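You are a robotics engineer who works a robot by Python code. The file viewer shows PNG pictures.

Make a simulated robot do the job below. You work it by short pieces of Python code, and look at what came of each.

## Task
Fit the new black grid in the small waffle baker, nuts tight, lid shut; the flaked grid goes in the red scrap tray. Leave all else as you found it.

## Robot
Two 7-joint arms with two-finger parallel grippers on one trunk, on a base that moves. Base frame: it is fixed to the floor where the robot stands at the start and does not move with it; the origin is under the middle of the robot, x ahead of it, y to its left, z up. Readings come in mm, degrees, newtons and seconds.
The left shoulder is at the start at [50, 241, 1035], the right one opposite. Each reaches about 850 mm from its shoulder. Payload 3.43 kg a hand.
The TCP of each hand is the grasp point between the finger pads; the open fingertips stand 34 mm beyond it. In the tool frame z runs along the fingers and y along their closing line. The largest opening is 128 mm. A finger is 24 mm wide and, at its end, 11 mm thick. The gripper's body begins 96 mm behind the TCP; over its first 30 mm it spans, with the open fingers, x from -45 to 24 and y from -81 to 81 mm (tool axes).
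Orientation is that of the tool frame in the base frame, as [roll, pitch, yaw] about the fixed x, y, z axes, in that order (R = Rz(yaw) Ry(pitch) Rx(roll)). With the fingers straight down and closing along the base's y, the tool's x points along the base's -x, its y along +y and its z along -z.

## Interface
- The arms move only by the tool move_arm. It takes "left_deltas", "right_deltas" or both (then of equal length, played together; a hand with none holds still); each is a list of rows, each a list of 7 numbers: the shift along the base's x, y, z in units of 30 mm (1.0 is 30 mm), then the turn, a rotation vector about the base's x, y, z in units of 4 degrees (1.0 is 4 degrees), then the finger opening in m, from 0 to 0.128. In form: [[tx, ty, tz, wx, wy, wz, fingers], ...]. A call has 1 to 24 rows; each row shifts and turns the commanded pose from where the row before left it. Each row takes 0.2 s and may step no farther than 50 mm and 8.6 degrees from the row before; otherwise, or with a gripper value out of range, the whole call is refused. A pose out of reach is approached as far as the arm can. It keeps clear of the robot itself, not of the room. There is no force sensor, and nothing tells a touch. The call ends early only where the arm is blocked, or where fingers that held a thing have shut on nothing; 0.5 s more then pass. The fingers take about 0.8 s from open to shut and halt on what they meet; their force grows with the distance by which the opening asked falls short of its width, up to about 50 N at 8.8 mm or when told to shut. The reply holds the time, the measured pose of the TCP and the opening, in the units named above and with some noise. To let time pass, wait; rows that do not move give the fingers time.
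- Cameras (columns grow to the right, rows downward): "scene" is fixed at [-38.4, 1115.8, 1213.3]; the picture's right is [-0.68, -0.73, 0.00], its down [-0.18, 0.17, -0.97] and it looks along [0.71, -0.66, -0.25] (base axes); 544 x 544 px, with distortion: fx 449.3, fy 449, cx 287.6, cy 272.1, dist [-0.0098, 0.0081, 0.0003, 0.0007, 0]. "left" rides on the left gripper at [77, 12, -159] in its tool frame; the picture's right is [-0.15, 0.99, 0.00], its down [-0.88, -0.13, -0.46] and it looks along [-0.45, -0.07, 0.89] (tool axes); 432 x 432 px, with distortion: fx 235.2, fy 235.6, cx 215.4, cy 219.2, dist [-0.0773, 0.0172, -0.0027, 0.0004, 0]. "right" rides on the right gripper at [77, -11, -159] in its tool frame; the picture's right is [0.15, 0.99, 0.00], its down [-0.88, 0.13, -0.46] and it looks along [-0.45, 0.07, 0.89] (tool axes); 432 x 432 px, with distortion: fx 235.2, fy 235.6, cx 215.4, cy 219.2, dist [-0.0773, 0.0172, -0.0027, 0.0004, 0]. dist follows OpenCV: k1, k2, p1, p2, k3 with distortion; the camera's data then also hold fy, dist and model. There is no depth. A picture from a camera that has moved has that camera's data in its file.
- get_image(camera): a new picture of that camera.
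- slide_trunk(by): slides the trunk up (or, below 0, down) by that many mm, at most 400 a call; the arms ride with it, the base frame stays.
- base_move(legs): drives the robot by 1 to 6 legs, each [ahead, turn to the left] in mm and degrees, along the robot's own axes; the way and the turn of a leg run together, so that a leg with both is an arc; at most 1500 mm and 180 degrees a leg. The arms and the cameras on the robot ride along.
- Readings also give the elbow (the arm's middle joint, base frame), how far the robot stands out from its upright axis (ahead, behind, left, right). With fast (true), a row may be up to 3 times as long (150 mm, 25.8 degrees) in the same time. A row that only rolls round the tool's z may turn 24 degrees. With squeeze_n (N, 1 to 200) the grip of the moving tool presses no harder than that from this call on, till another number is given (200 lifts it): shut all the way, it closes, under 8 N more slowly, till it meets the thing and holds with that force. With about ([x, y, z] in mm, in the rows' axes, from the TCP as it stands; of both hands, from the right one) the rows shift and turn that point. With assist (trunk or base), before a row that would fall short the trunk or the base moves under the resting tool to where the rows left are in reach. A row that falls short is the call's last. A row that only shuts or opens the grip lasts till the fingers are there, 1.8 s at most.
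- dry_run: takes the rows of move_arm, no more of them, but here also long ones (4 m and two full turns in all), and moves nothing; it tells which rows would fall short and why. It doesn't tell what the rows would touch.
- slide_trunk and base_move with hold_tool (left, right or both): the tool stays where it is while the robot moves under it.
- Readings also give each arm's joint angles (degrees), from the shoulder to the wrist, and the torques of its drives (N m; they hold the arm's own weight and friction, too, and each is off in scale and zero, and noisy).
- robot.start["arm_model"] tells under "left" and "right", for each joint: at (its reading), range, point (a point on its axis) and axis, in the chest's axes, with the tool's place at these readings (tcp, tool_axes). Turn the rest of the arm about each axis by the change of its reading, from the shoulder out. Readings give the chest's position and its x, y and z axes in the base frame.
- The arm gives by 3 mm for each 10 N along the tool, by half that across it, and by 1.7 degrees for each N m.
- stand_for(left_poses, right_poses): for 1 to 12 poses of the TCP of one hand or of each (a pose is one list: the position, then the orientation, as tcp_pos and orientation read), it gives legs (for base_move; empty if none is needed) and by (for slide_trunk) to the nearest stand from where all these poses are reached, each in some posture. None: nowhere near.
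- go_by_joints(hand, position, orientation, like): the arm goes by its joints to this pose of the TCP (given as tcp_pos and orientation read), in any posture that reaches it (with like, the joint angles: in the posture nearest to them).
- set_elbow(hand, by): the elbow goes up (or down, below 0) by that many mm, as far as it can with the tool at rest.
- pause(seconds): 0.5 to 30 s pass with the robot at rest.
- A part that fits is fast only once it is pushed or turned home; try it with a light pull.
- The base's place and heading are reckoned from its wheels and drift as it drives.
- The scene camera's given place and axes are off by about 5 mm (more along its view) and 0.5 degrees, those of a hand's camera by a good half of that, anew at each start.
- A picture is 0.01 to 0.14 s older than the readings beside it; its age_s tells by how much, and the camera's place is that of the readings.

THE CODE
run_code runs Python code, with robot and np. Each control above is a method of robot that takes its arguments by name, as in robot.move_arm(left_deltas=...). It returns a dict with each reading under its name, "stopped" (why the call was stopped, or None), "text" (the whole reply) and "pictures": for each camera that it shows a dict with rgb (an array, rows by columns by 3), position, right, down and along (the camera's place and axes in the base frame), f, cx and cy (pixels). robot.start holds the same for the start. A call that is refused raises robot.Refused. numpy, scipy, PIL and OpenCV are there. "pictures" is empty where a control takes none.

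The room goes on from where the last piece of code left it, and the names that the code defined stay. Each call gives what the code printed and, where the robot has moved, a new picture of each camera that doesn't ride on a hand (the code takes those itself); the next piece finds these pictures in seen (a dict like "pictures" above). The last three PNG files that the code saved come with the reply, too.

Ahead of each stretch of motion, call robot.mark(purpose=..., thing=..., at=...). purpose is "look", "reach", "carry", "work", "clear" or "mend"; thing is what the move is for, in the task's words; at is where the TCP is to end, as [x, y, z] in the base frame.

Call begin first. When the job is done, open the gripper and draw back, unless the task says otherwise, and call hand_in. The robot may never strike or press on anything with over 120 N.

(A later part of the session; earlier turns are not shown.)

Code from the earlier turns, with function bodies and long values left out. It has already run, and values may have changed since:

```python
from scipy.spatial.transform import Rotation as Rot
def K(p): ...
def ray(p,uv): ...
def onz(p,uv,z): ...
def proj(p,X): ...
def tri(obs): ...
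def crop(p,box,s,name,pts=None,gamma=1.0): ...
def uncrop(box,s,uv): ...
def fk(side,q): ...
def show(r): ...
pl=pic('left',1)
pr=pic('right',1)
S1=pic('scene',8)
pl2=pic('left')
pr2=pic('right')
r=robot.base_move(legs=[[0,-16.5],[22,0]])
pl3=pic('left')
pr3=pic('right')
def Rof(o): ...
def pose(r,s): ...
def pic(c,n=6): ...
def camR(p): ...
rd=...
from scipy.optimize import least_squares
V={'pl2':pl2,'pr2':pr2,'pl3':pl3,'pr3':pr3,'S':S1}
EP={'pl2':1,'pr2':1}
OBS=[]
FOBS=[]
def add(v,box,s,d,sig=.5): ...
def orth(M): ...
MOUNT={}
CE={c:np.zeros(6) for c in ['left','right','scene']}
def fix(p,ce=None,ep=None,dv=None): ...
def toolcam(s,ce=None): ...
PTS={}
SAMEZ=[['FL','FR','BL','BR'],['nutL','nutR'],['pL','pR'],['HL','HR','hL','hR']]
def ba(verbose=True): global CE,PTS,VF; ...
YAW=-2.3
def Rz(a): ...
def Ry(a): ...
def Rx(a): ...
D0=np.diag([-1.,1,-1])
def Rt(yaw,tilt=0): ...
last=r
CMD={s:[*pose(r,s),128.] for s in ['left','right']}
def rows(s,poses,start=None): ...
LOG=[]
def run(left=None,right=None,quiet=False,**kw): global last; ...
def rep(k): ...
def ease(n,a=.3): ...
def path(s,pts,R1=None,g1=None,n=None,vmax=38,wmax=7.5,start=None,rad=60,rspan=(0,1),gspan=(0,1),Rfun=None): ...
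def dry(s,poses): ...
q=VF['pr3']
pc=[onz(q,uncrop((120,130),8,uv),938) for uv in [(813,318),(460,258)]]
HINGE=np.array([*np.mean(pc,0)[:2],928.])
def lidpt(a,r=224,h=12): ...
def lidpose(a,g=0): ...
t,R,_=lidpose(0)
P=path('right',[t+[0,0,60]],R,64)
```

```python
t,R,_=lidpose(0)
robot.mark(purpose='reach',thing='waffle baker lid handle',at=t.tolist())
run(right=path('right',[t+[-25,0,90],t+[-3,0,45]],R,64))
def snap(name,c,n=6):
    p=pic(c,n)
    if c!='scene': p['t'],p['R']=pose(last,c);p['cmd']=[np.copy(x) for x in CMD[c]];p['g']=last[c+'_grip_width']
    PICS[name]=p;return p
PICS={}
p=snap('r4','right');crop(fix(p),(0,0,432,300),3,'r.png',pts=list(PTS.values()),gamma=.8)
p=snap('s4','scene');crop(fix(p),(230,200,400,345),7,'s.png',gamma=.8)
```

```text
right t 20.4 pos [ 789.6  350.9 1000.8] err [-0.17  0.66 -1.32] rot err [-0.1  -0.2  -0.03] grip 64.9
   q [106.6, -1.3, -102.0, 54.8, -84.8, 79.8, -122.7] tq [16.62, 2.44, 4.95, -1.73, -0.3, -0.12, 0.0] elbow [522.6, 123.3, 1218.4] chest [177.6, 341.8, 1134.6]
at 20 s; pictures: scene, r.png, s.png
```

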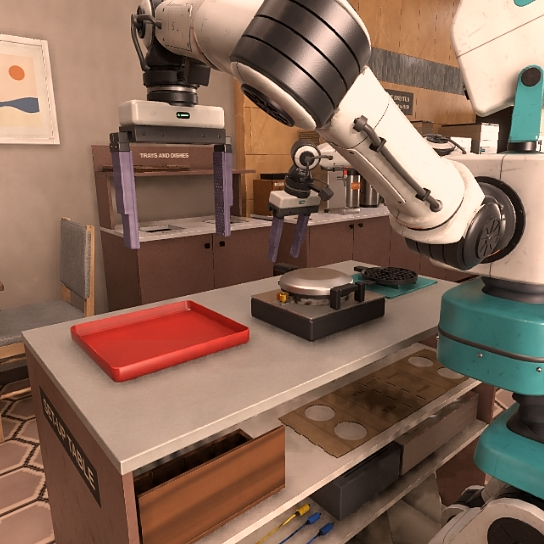

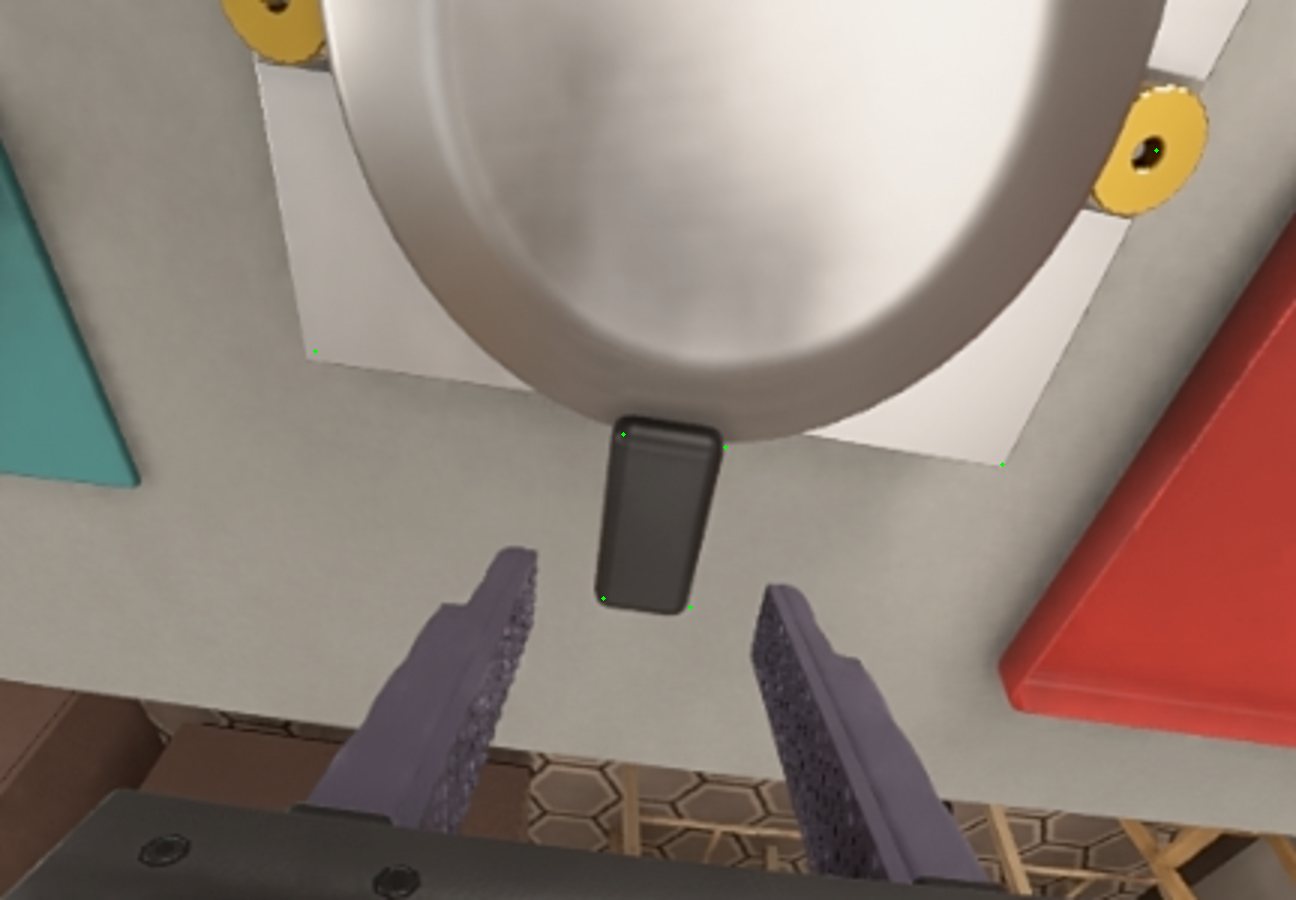

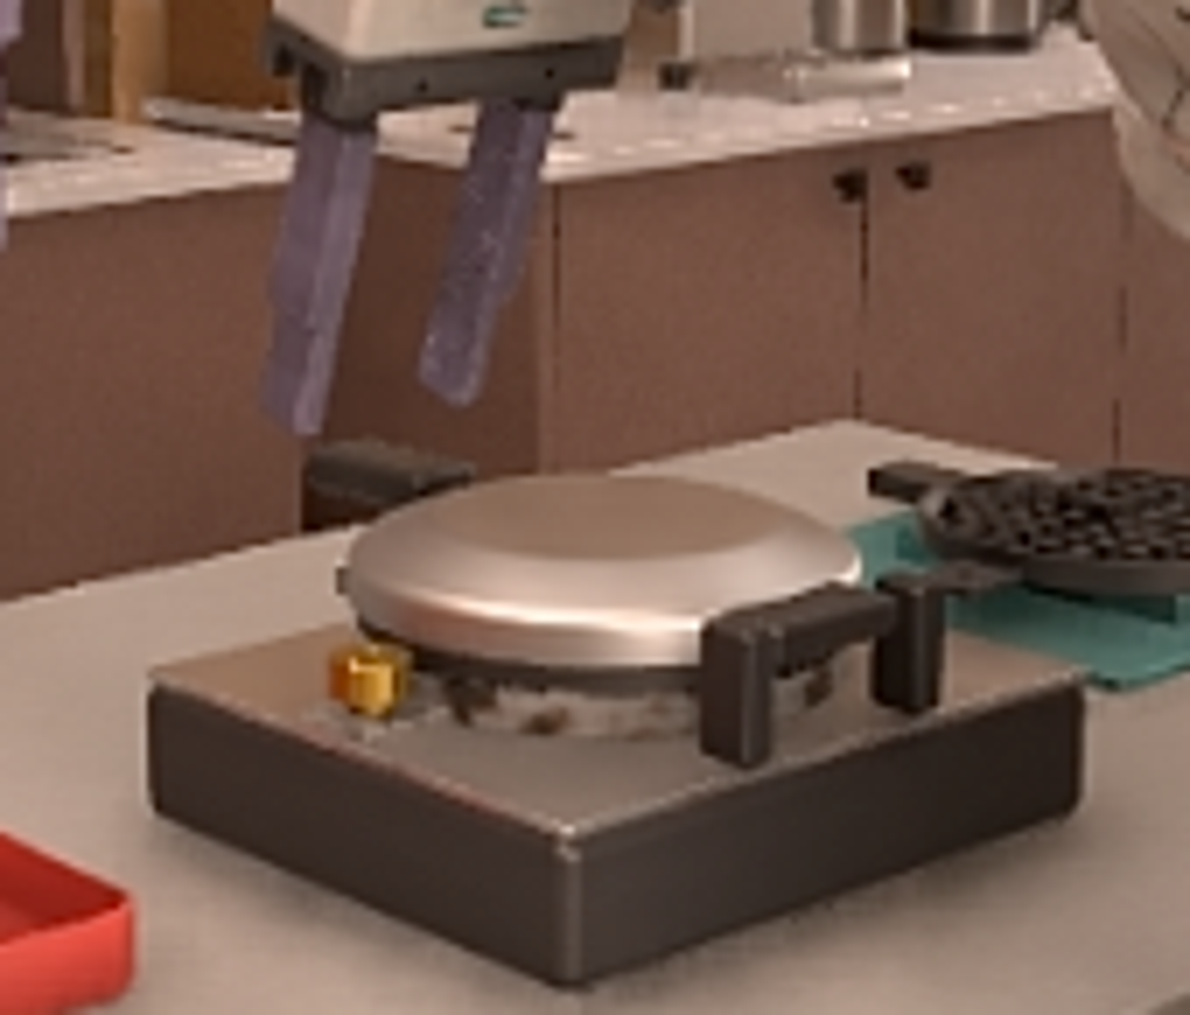

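```python
V['r4']=PICS['r4']
add('r4',(0,0),3,dict(BR=(308,359),BL=(1002,465),nutL=(1148,153),HR=(596,606),HL=(685,616),hR=(615,431),hL=(721,444)))
ba()
crop(PICS['r4'],(150,130,300,250),9,'r.png',gamma=.7)
crop(PICS['r4'],(350,15,420,85),14,'r2.png',gamma=.8)
```

```text
{'left': array([-1.32,  1.58,  2.68, -0.37, -0.24, -0.01]), 'right': array([-0.02, -0.78,  0.86,  0.11, -0.29, -0.07]), 'scene': array([ 4.61, -0.39, -1.  ,  0.2 , -0.29,  0.22])} [-0.42  0.55  0.06] [-0.5   0.37 -0.11] rms 0.45018384269023815
BL [780.4 472.2 893.1] [1.5 1.  2.1] [('pr3', 0.4), ('pr2', 0.4), ('S', 0.4), ('r4', 0.3)]
BR [771.  225.4 893.1] [1.6 1.1 2.1] [('pr3', 0.7), ('pr2', 0.1), ('r4', 0.2)]
FL [568.8 481.7 893.1] [1.2 0.9 2.1] [('pr3', 0.4), ('pr2', 0.2), ('pl2', 0.1), ('pl3', 0.4), ('S', 0.7)]
FR [559.5 235.1 893.1] [1.3 1.2 2.1] [('pr3', 0.2), ('pr2', 0.1), ('S', 0.3)]
HL [818.6 362.8 949.8] [2.2 0.7 2.5] [('pr3', 0.5), ('pr2', 0.6), ('S', 0.8), ('r4', 0.5)]
HR [818.8 333.3 949.8] [2.2 0.7 2.5] [('pr3', 0.5), ('S', 0.5), ('r4', 0.3)]
hL [756.7 364.2 949.8] [1.6 0.6 2.5] [('pr3', 0.7), ('S', 0.4), ('r4', 0.3)]
hR [756.6 335.5 949.8] [1.6 0.6 2.5] [('pr3', 0.8), ('S', 0.2), ('r4', 0.3)]
nutL [681.4 457.  920. ] [1.2 0.8 2. ] [('pr3', 0.4), ('pr2', 0.4), ('pl2', 0.2), ('S', 0.2), ('r4', 0.1)]
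nutR [673.  249.6 920. ] [1.5 1.1 2. ] [('pr3', 0.4), ('pr2', 0.3)]
pL [566.9 403.6 938.9] [1.1 0.9 2.2] [('pr3', 0.4), ('pr2', 0.4), ('pl3', 0.2), ('S', 0.5)]
pR [564.2 324.6 939. ] [1.2 1.  2.2] [('pr3', 0.4), ('pr2', 0.3), ('S', 0.3)]
at 20 s; pictures: r.png, r2.png
```

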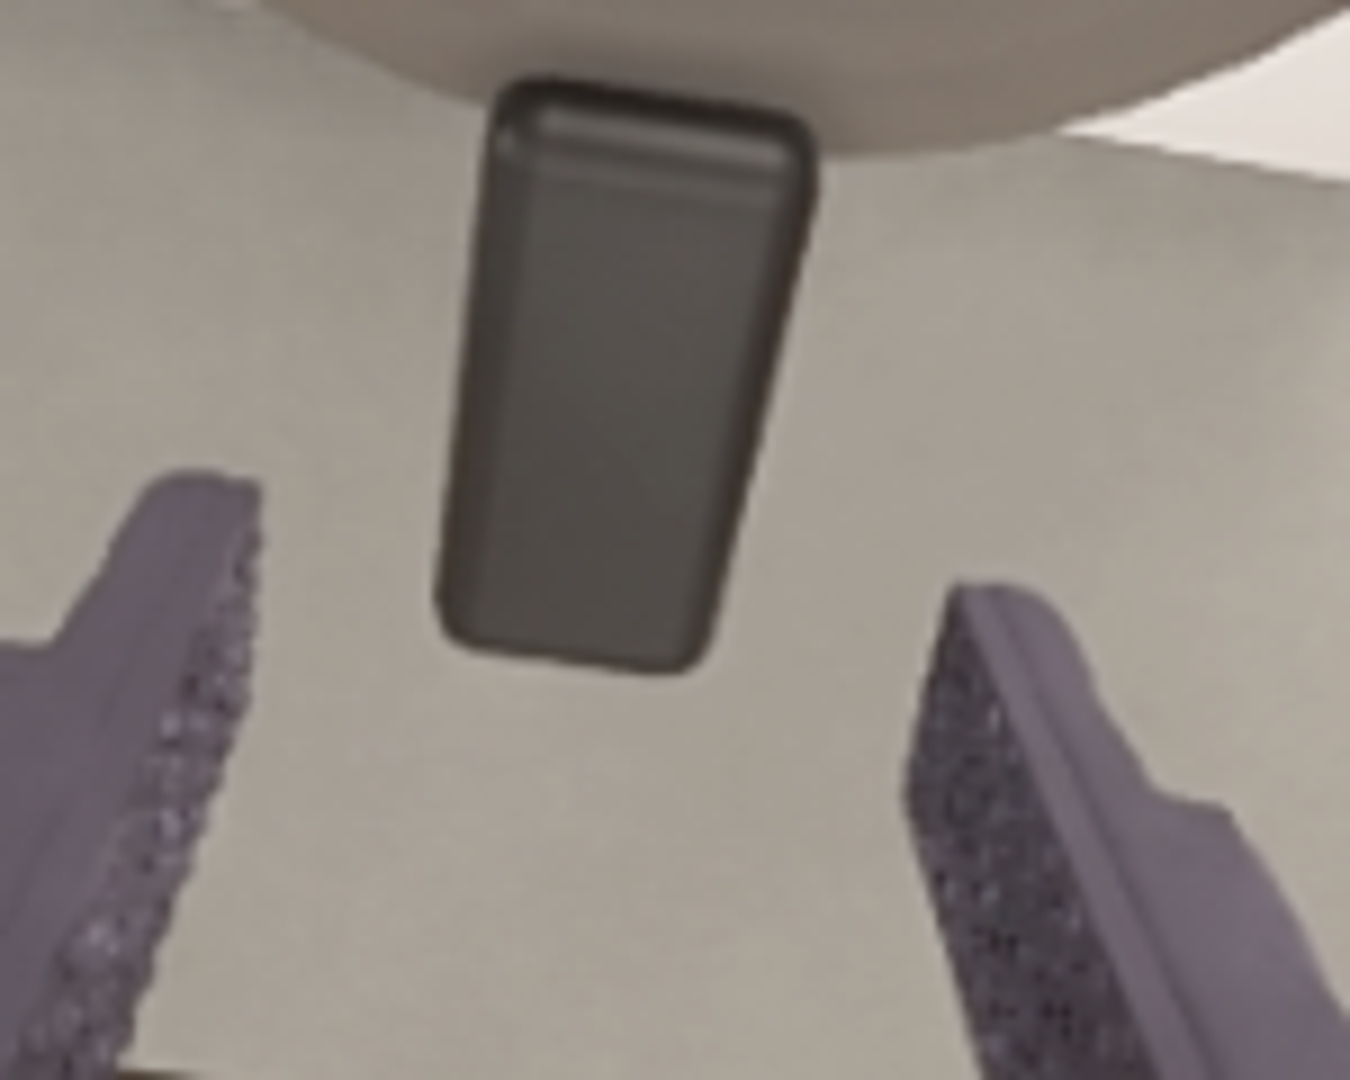

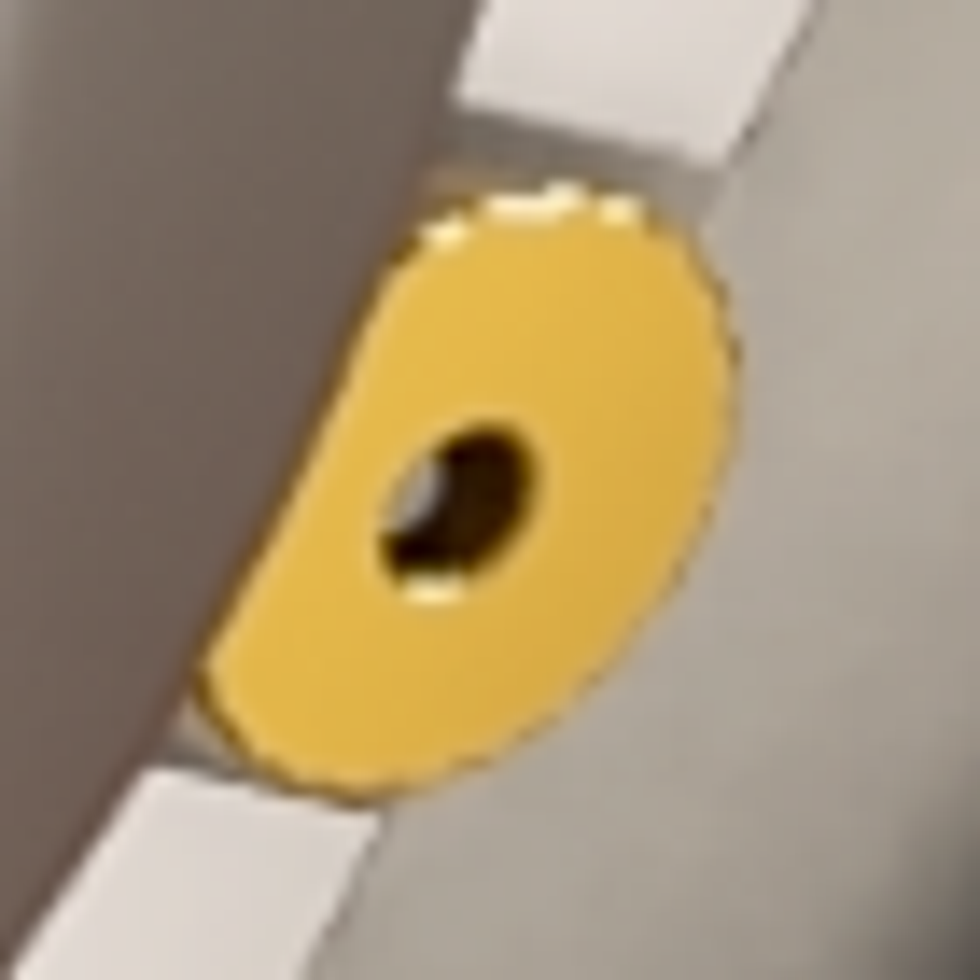

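```python
HINGE=np.array([574.5,357.4,930.])
t,R,_=lidpose(0)
run(right=path('right',[t],R,44,n=4)+[(t,R,0)],squeeze_n=14)
p=snap('r5','right');crop(p,(110,110,320,260),5,'r0.png',gamma=.7)
if 24<last['right_grip_width']<34:
    robot.mark(purpose='work',thing='waffle baker lid',at=lidpose(103)[0].tolist())
    run(right=[lidpose(a) for a in 45*ease(9)])
    p=snap('r6','right');crop(p,(0,0,432,300),3,'r.png',gamma=.7)
    p=snap('s6','scene');crop(fix(p),(230,150,420,345),6,'s.png',gamma=.8,pts=[PTS[k] for k in ['FL','BL','FR']]+[lidpt(45)])
```

```text
right t 23.2 pos [792.2 350.1 958.2] err [-0.56  1.47 -0.92] rot err [-0.  -0.1 -0. ] grip 31.7
   q [102.7, -0.8, -103.9, 56.2, -87.1, 76.0, -121.1] tq [16.51, 3.0, 4.81, -2.82, -0.81, 0.16, -0.09] elbow [530.5, 122.6, 1198.6] chest [177.4, 342.0, 1134.6]
right t 25.4 pos [ 719.2  353.  1112.1] err [-0.56  1.43 -2.2 ] rot err [ 0.08 -0.43 -0.07] grip 32.4
   q [118.4, 1.9, -95.4, 62.0, -76.1, 92.4, -118.5] tq [16.37, 5.16, 5.27, -2.31, -0.14, 1.45, -0.04] elbow [500.3, 108.6, 1283.1] chest [176.8, 344.8, 1135.0]
at 25 s; pictures: scene, r0.png, r.png, s.png
```

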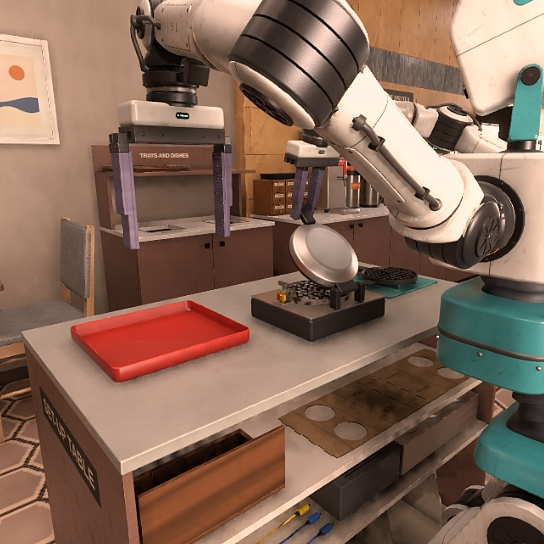

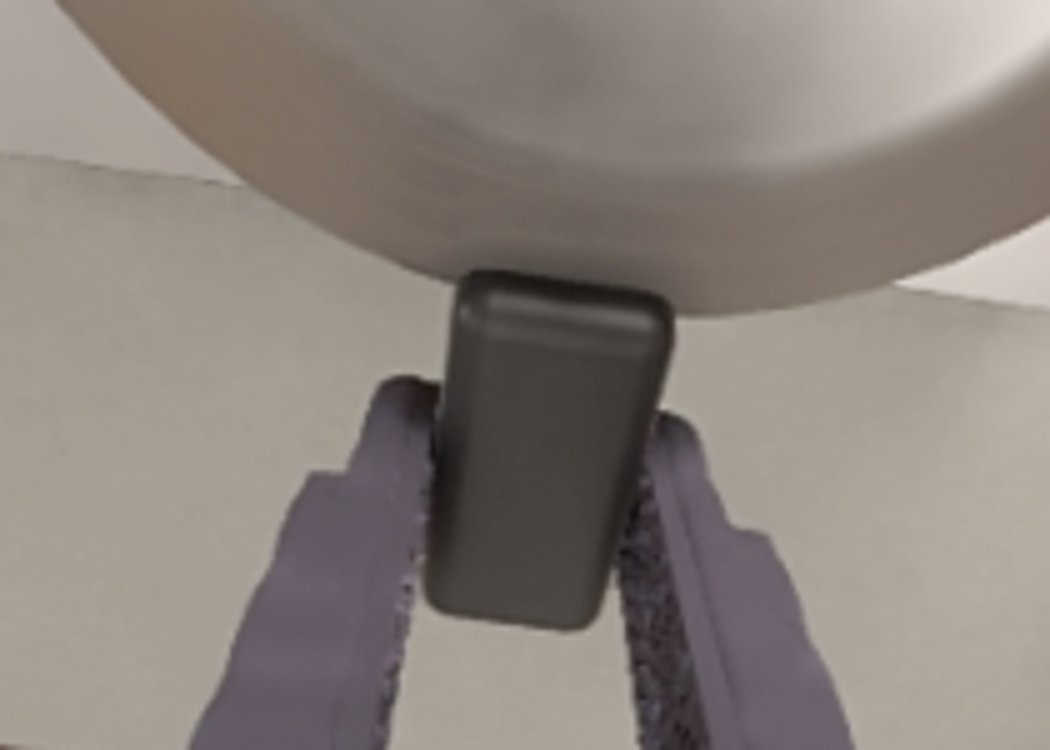

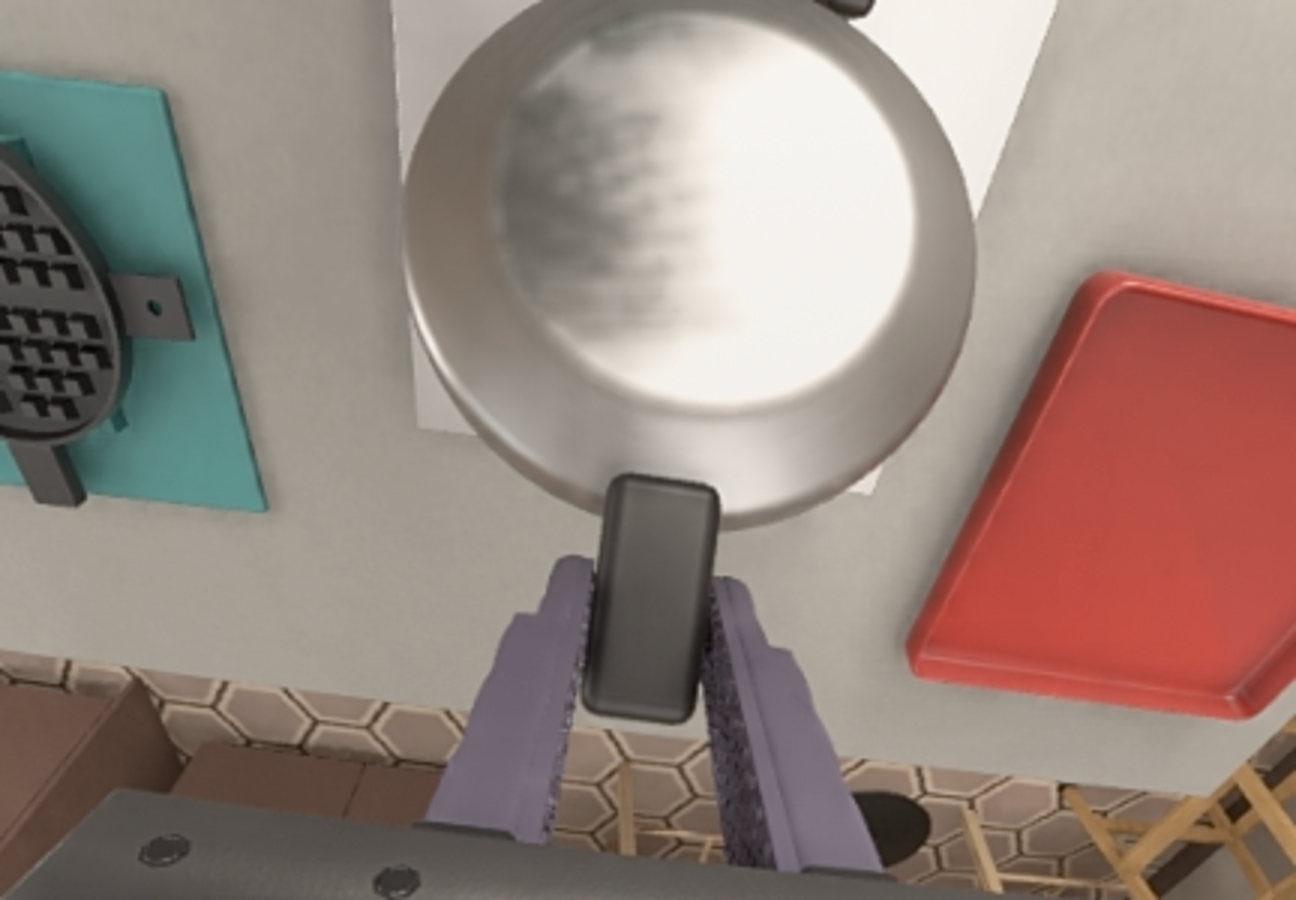

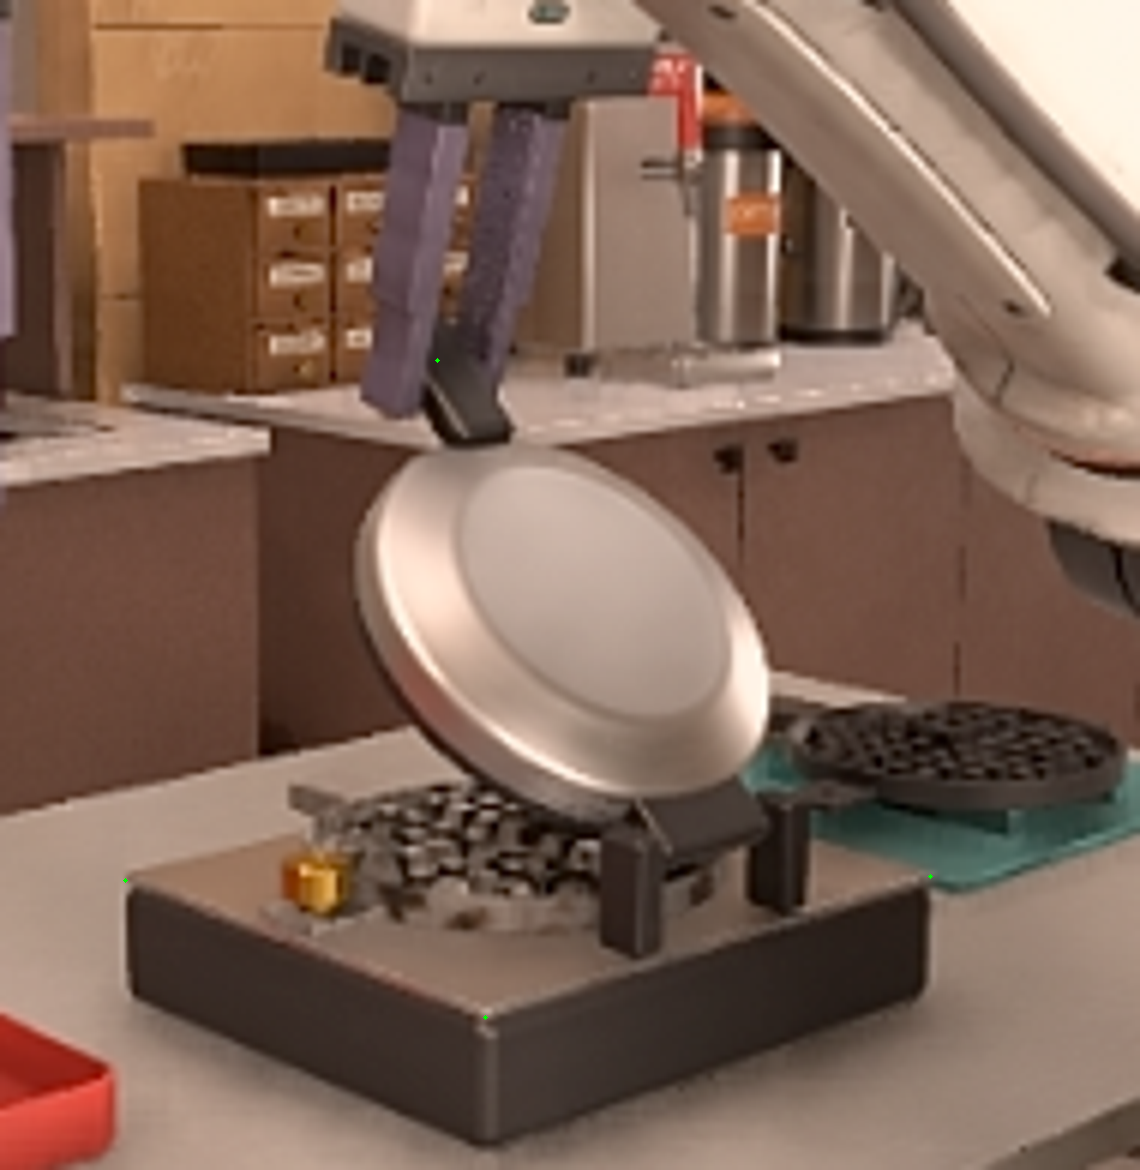

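```python
run(right=[lidpose(a) for a in 45+55*ease(11)])
p=snap('r7','right');crop(p,(0,0,432,300),3,'r.png',gamma=.7)
p=snap('s7','scene');crop(fix(p),(230,150,420,345),6,'s.png',gamma=.8,pts=[PTS[k] for k in ['FL','BL','FR']]+[lidpt(100)])
```

```text
right t 28.1 pos [ 519.9  361.5 1167.6] err [-0.69  1.93  1.38] rot err [-0.03 -0.82  0.1 ] grip 32.4
   q [132.1, 9.4, -84.7, 93.4, -58.7, 97.9, -90.9] tq [9.6, 4.93, 3.85, -2.27, 0.58, 1.57, 0.05] elbow [452.4, 65.7, 1345.5] chest [177.0, 345.0, 1134.9]
at 28 s; pictures: scene, r.png, s.png
```

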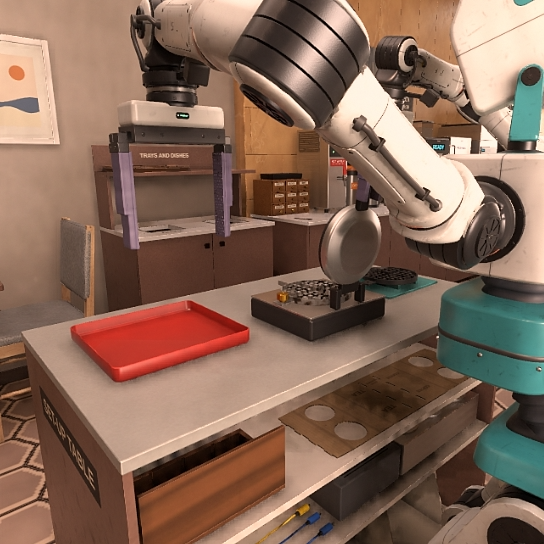

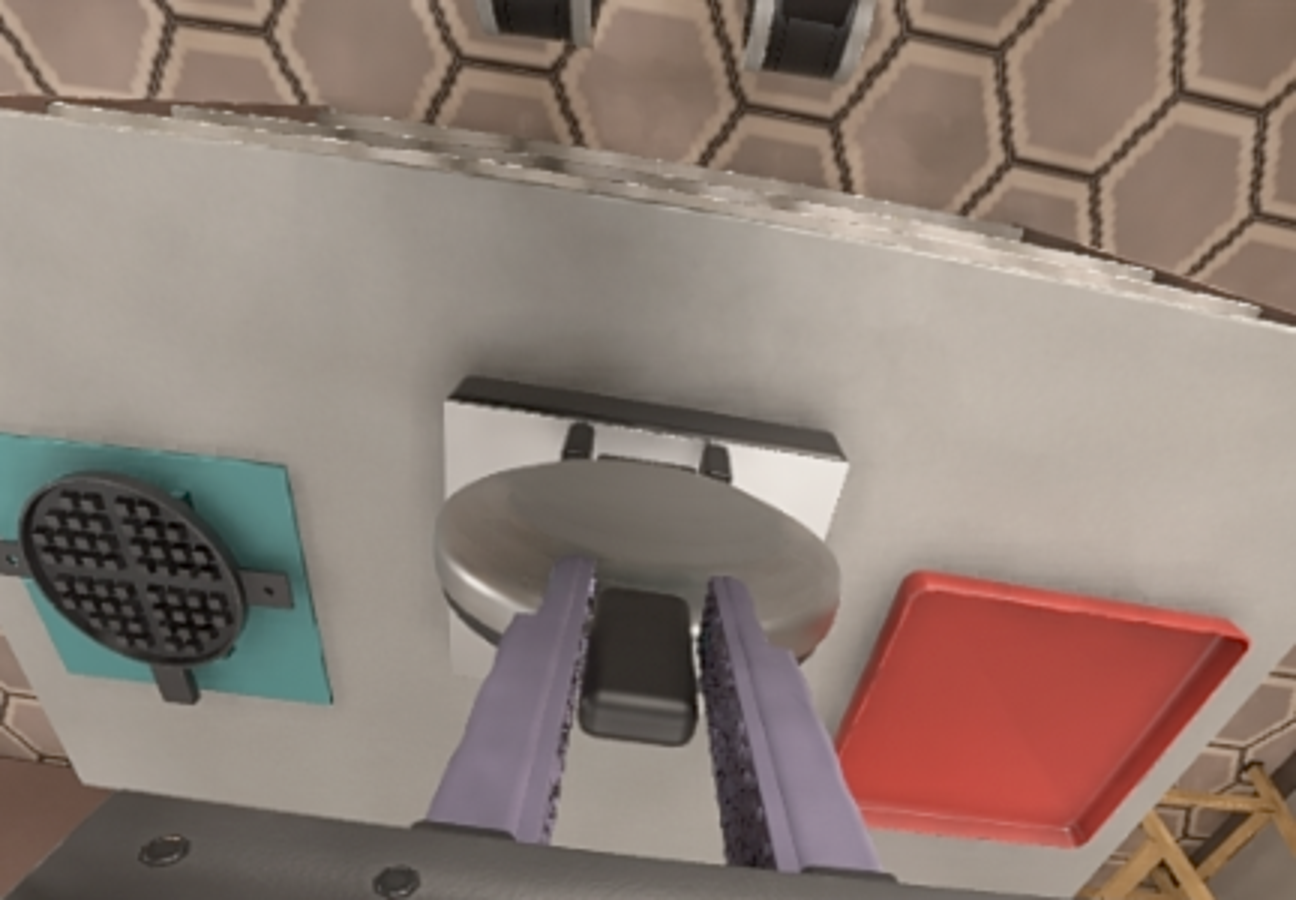

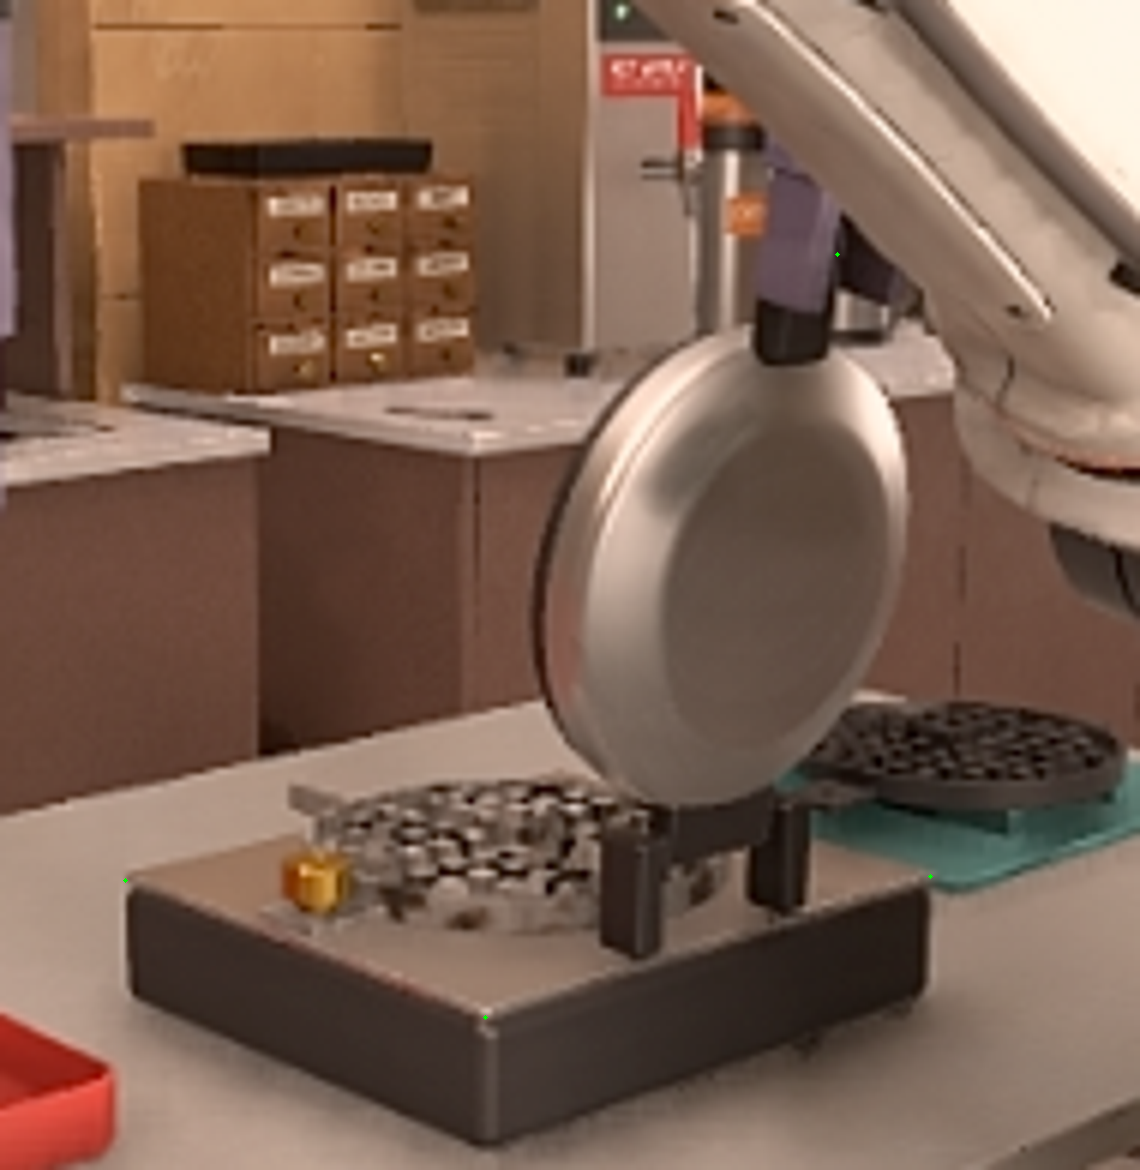

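```python
run(right=[lidpose(a) for a in 100+4.5*ease(3)],squeeze_n=3)
p=snap('r8','right');crop(p,(0,0,432,300),3,'r.png',gamma=.7)
p=snap('s8','scene');crop(fix(p),(230,150,420,345),6,'s.png',gamma=.8,pts=[PTS[k] for k in ['FL','BL','FR']]+[lidpt(104.5)])
```

```text
right t 29.0 pos [ 502.1  362.7 1162.7] err [-1.62  2.46  1.12] rot err [-0.12 -0.46  0.18] grip 32.4
   q [132.3, 9.6, -83.7, 96.1, -57.3, 97.4, -88.2] tq [9.76, 5.05, 3.93, -3.03, 0.16, 1.08, 0.05] elbow [450.3, 69.1, 1344.9] chest [177.0, 344.8, 1134.9]
at 29 s; pictures: scene, r.png, s.png
```

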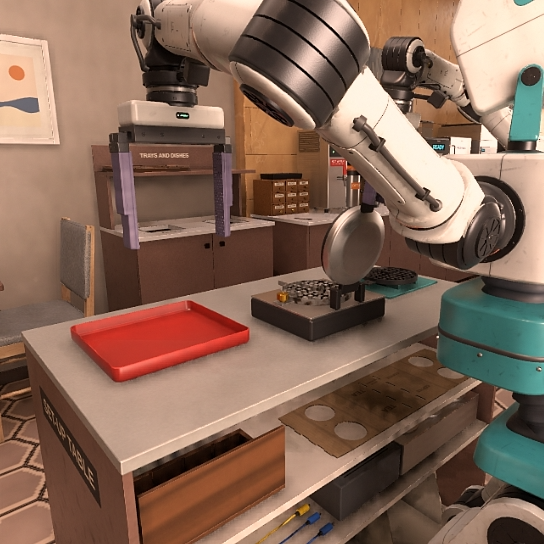

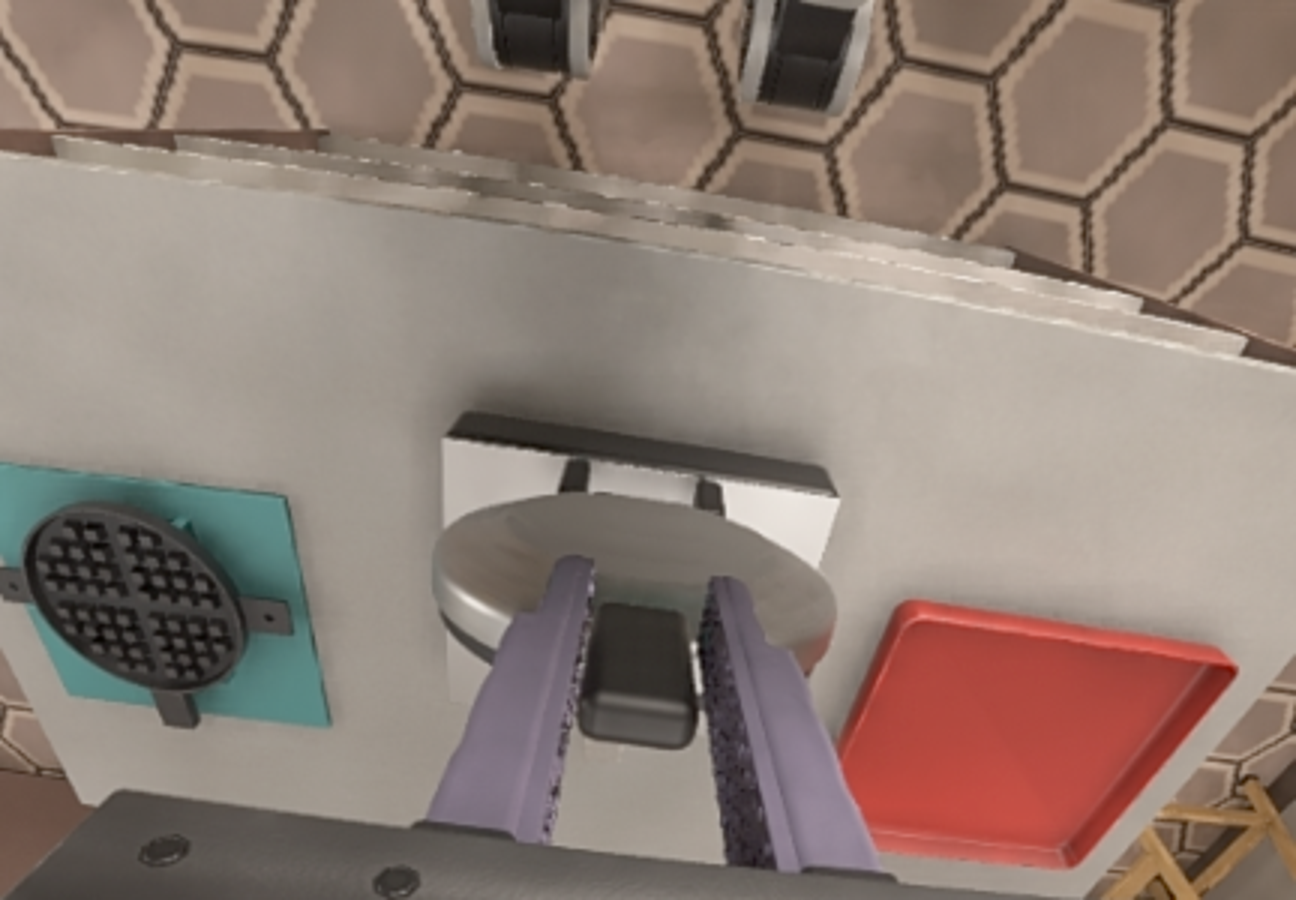

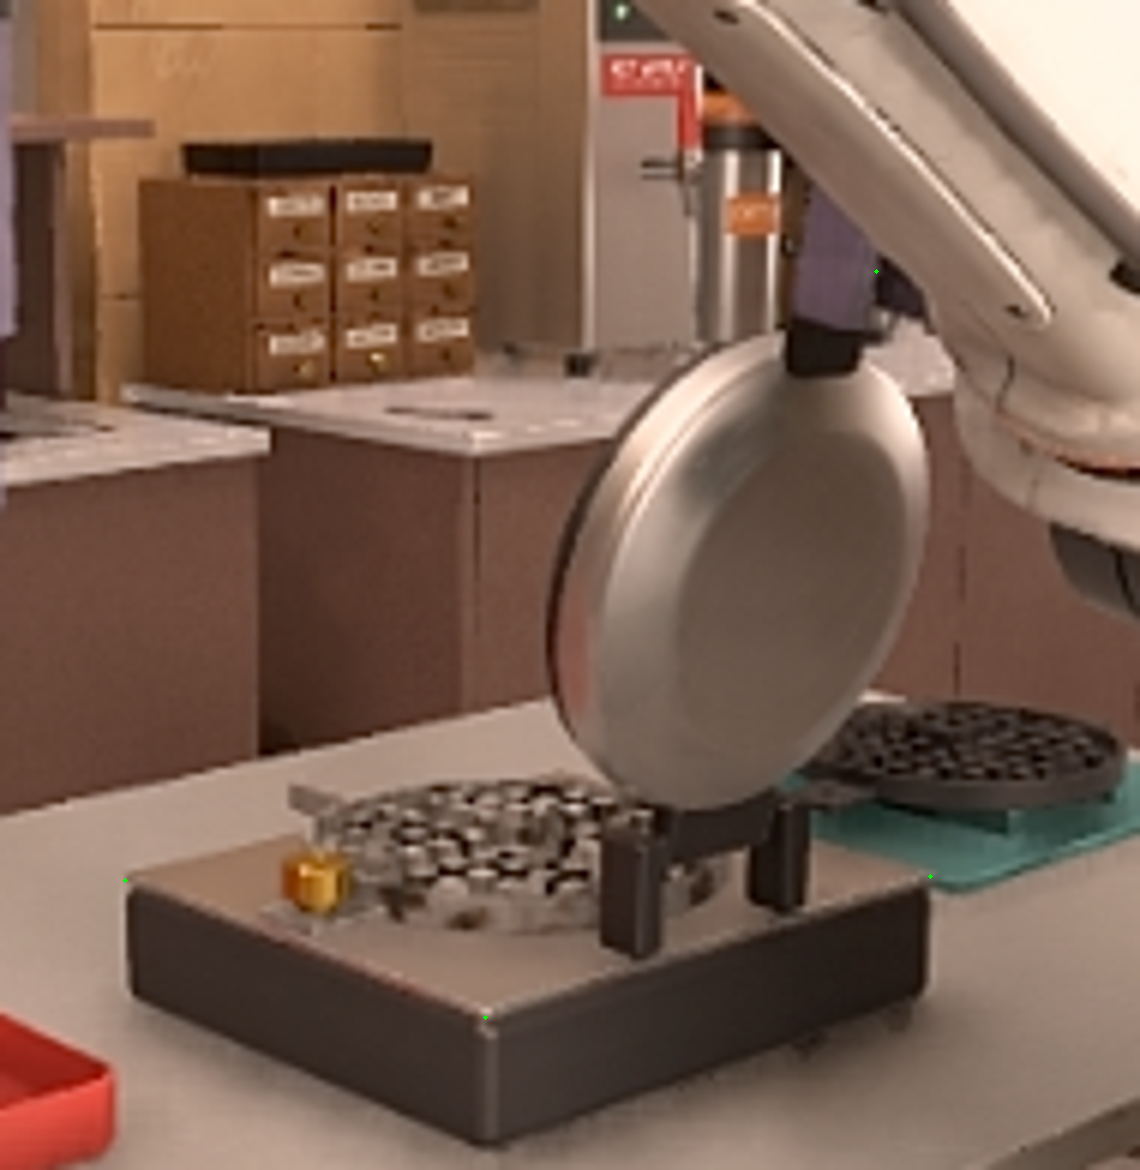

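```python
run(right=[lidpose(a) for a in 104.5+4*ease(3)],squeeze_n=3)
p=snap('r9','right');crop(p,(0,0,432,300),3,'r.png',gamma=.7)
p=snap('s9','scene');crop(fix(p),(230,150,420,345),6,'s.png',gamma=.8,pts=[PTS[k] for k in ['FL','BL','FR']]+[lidpt(108.5)])
```

```text
right t 30.0 pos [ 488.   363.4 1157.4] err [-1.07  2.57  1.04] rot err [-0.02 -0.47  0.3 ] grip 32.4
   q [132.4, 9.6, -83.0, 98.6, -56.3, 96.6, -85.8] tq [8.67, 4.59, 3.65, -2.8, 0.1, 1.03, 0.07] elbow [445.9, 67.0, 1347.4] chest [176.7, 344.8, 1134.9]
at 30 s; pictures: scene, r.png, s.png
```

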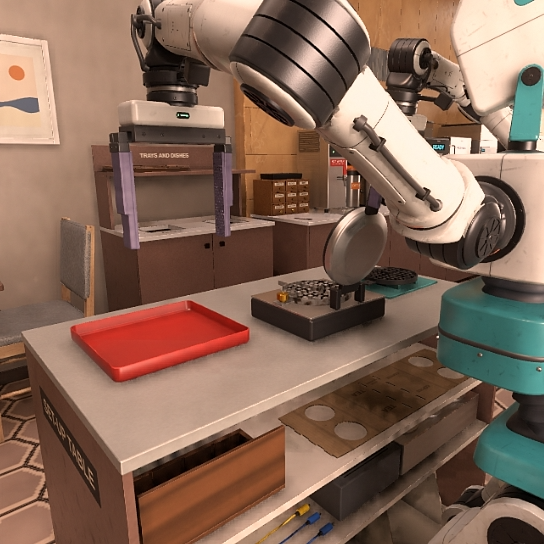

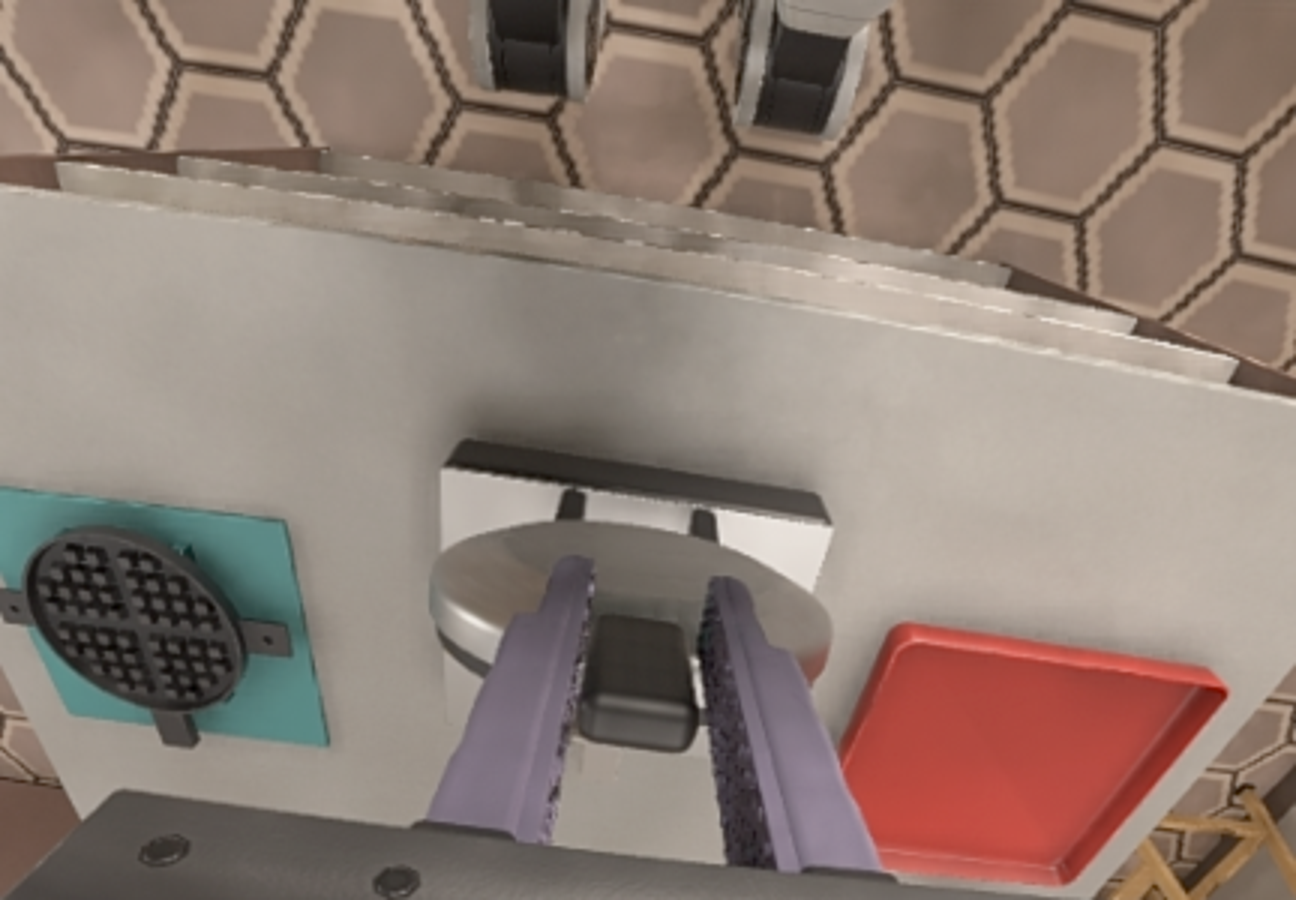

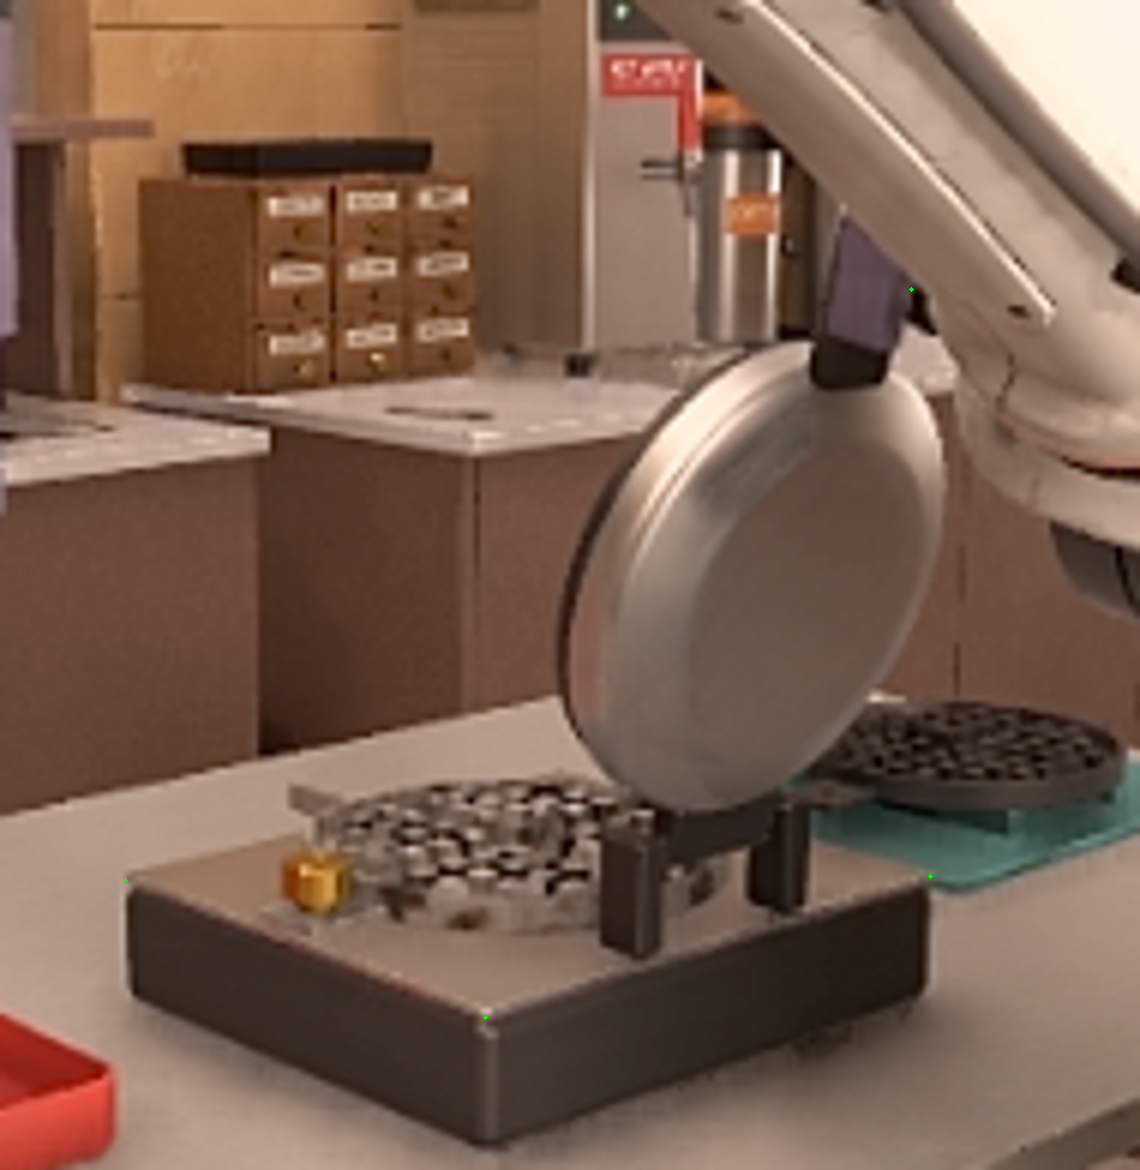

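```python
t,R,_=CMD['right']
robot.mark(purpose='clear',thing='waffle baker lid',at=t.tolist())
run(right=[(t,R,50)],squeeze_n=200)
p=snap('r10','right');crop(p,(0,0,432,300),3,'r.png',gamma=.7)
crop(PICS['r9'],(0,155,120,260),10,'r2.png',gamma=.6)
crop(PICS['r6'],(0,20,100,180),8,'r3.png',gamma=.6)
```

```text
right t 31.0 pos [ 488.8  360.8 1157.2] err [-0.27 -0.03  0.84] rot err [-0.01 -0.37  0.3 ] grip 50.0
   q [132.4, 9.8, -83.0, 98.9, -56.3, 96.6, -85.7] tq [9.61, 3.61, 5.12, -3.43, -0.18, 0.16, -0.02] elbow [448.9, 66.7, 1344.4] chest [176.8, 342.4, 1135.9]
at 31 s; pictures: scene, r.png, r2.png, r3.png
```

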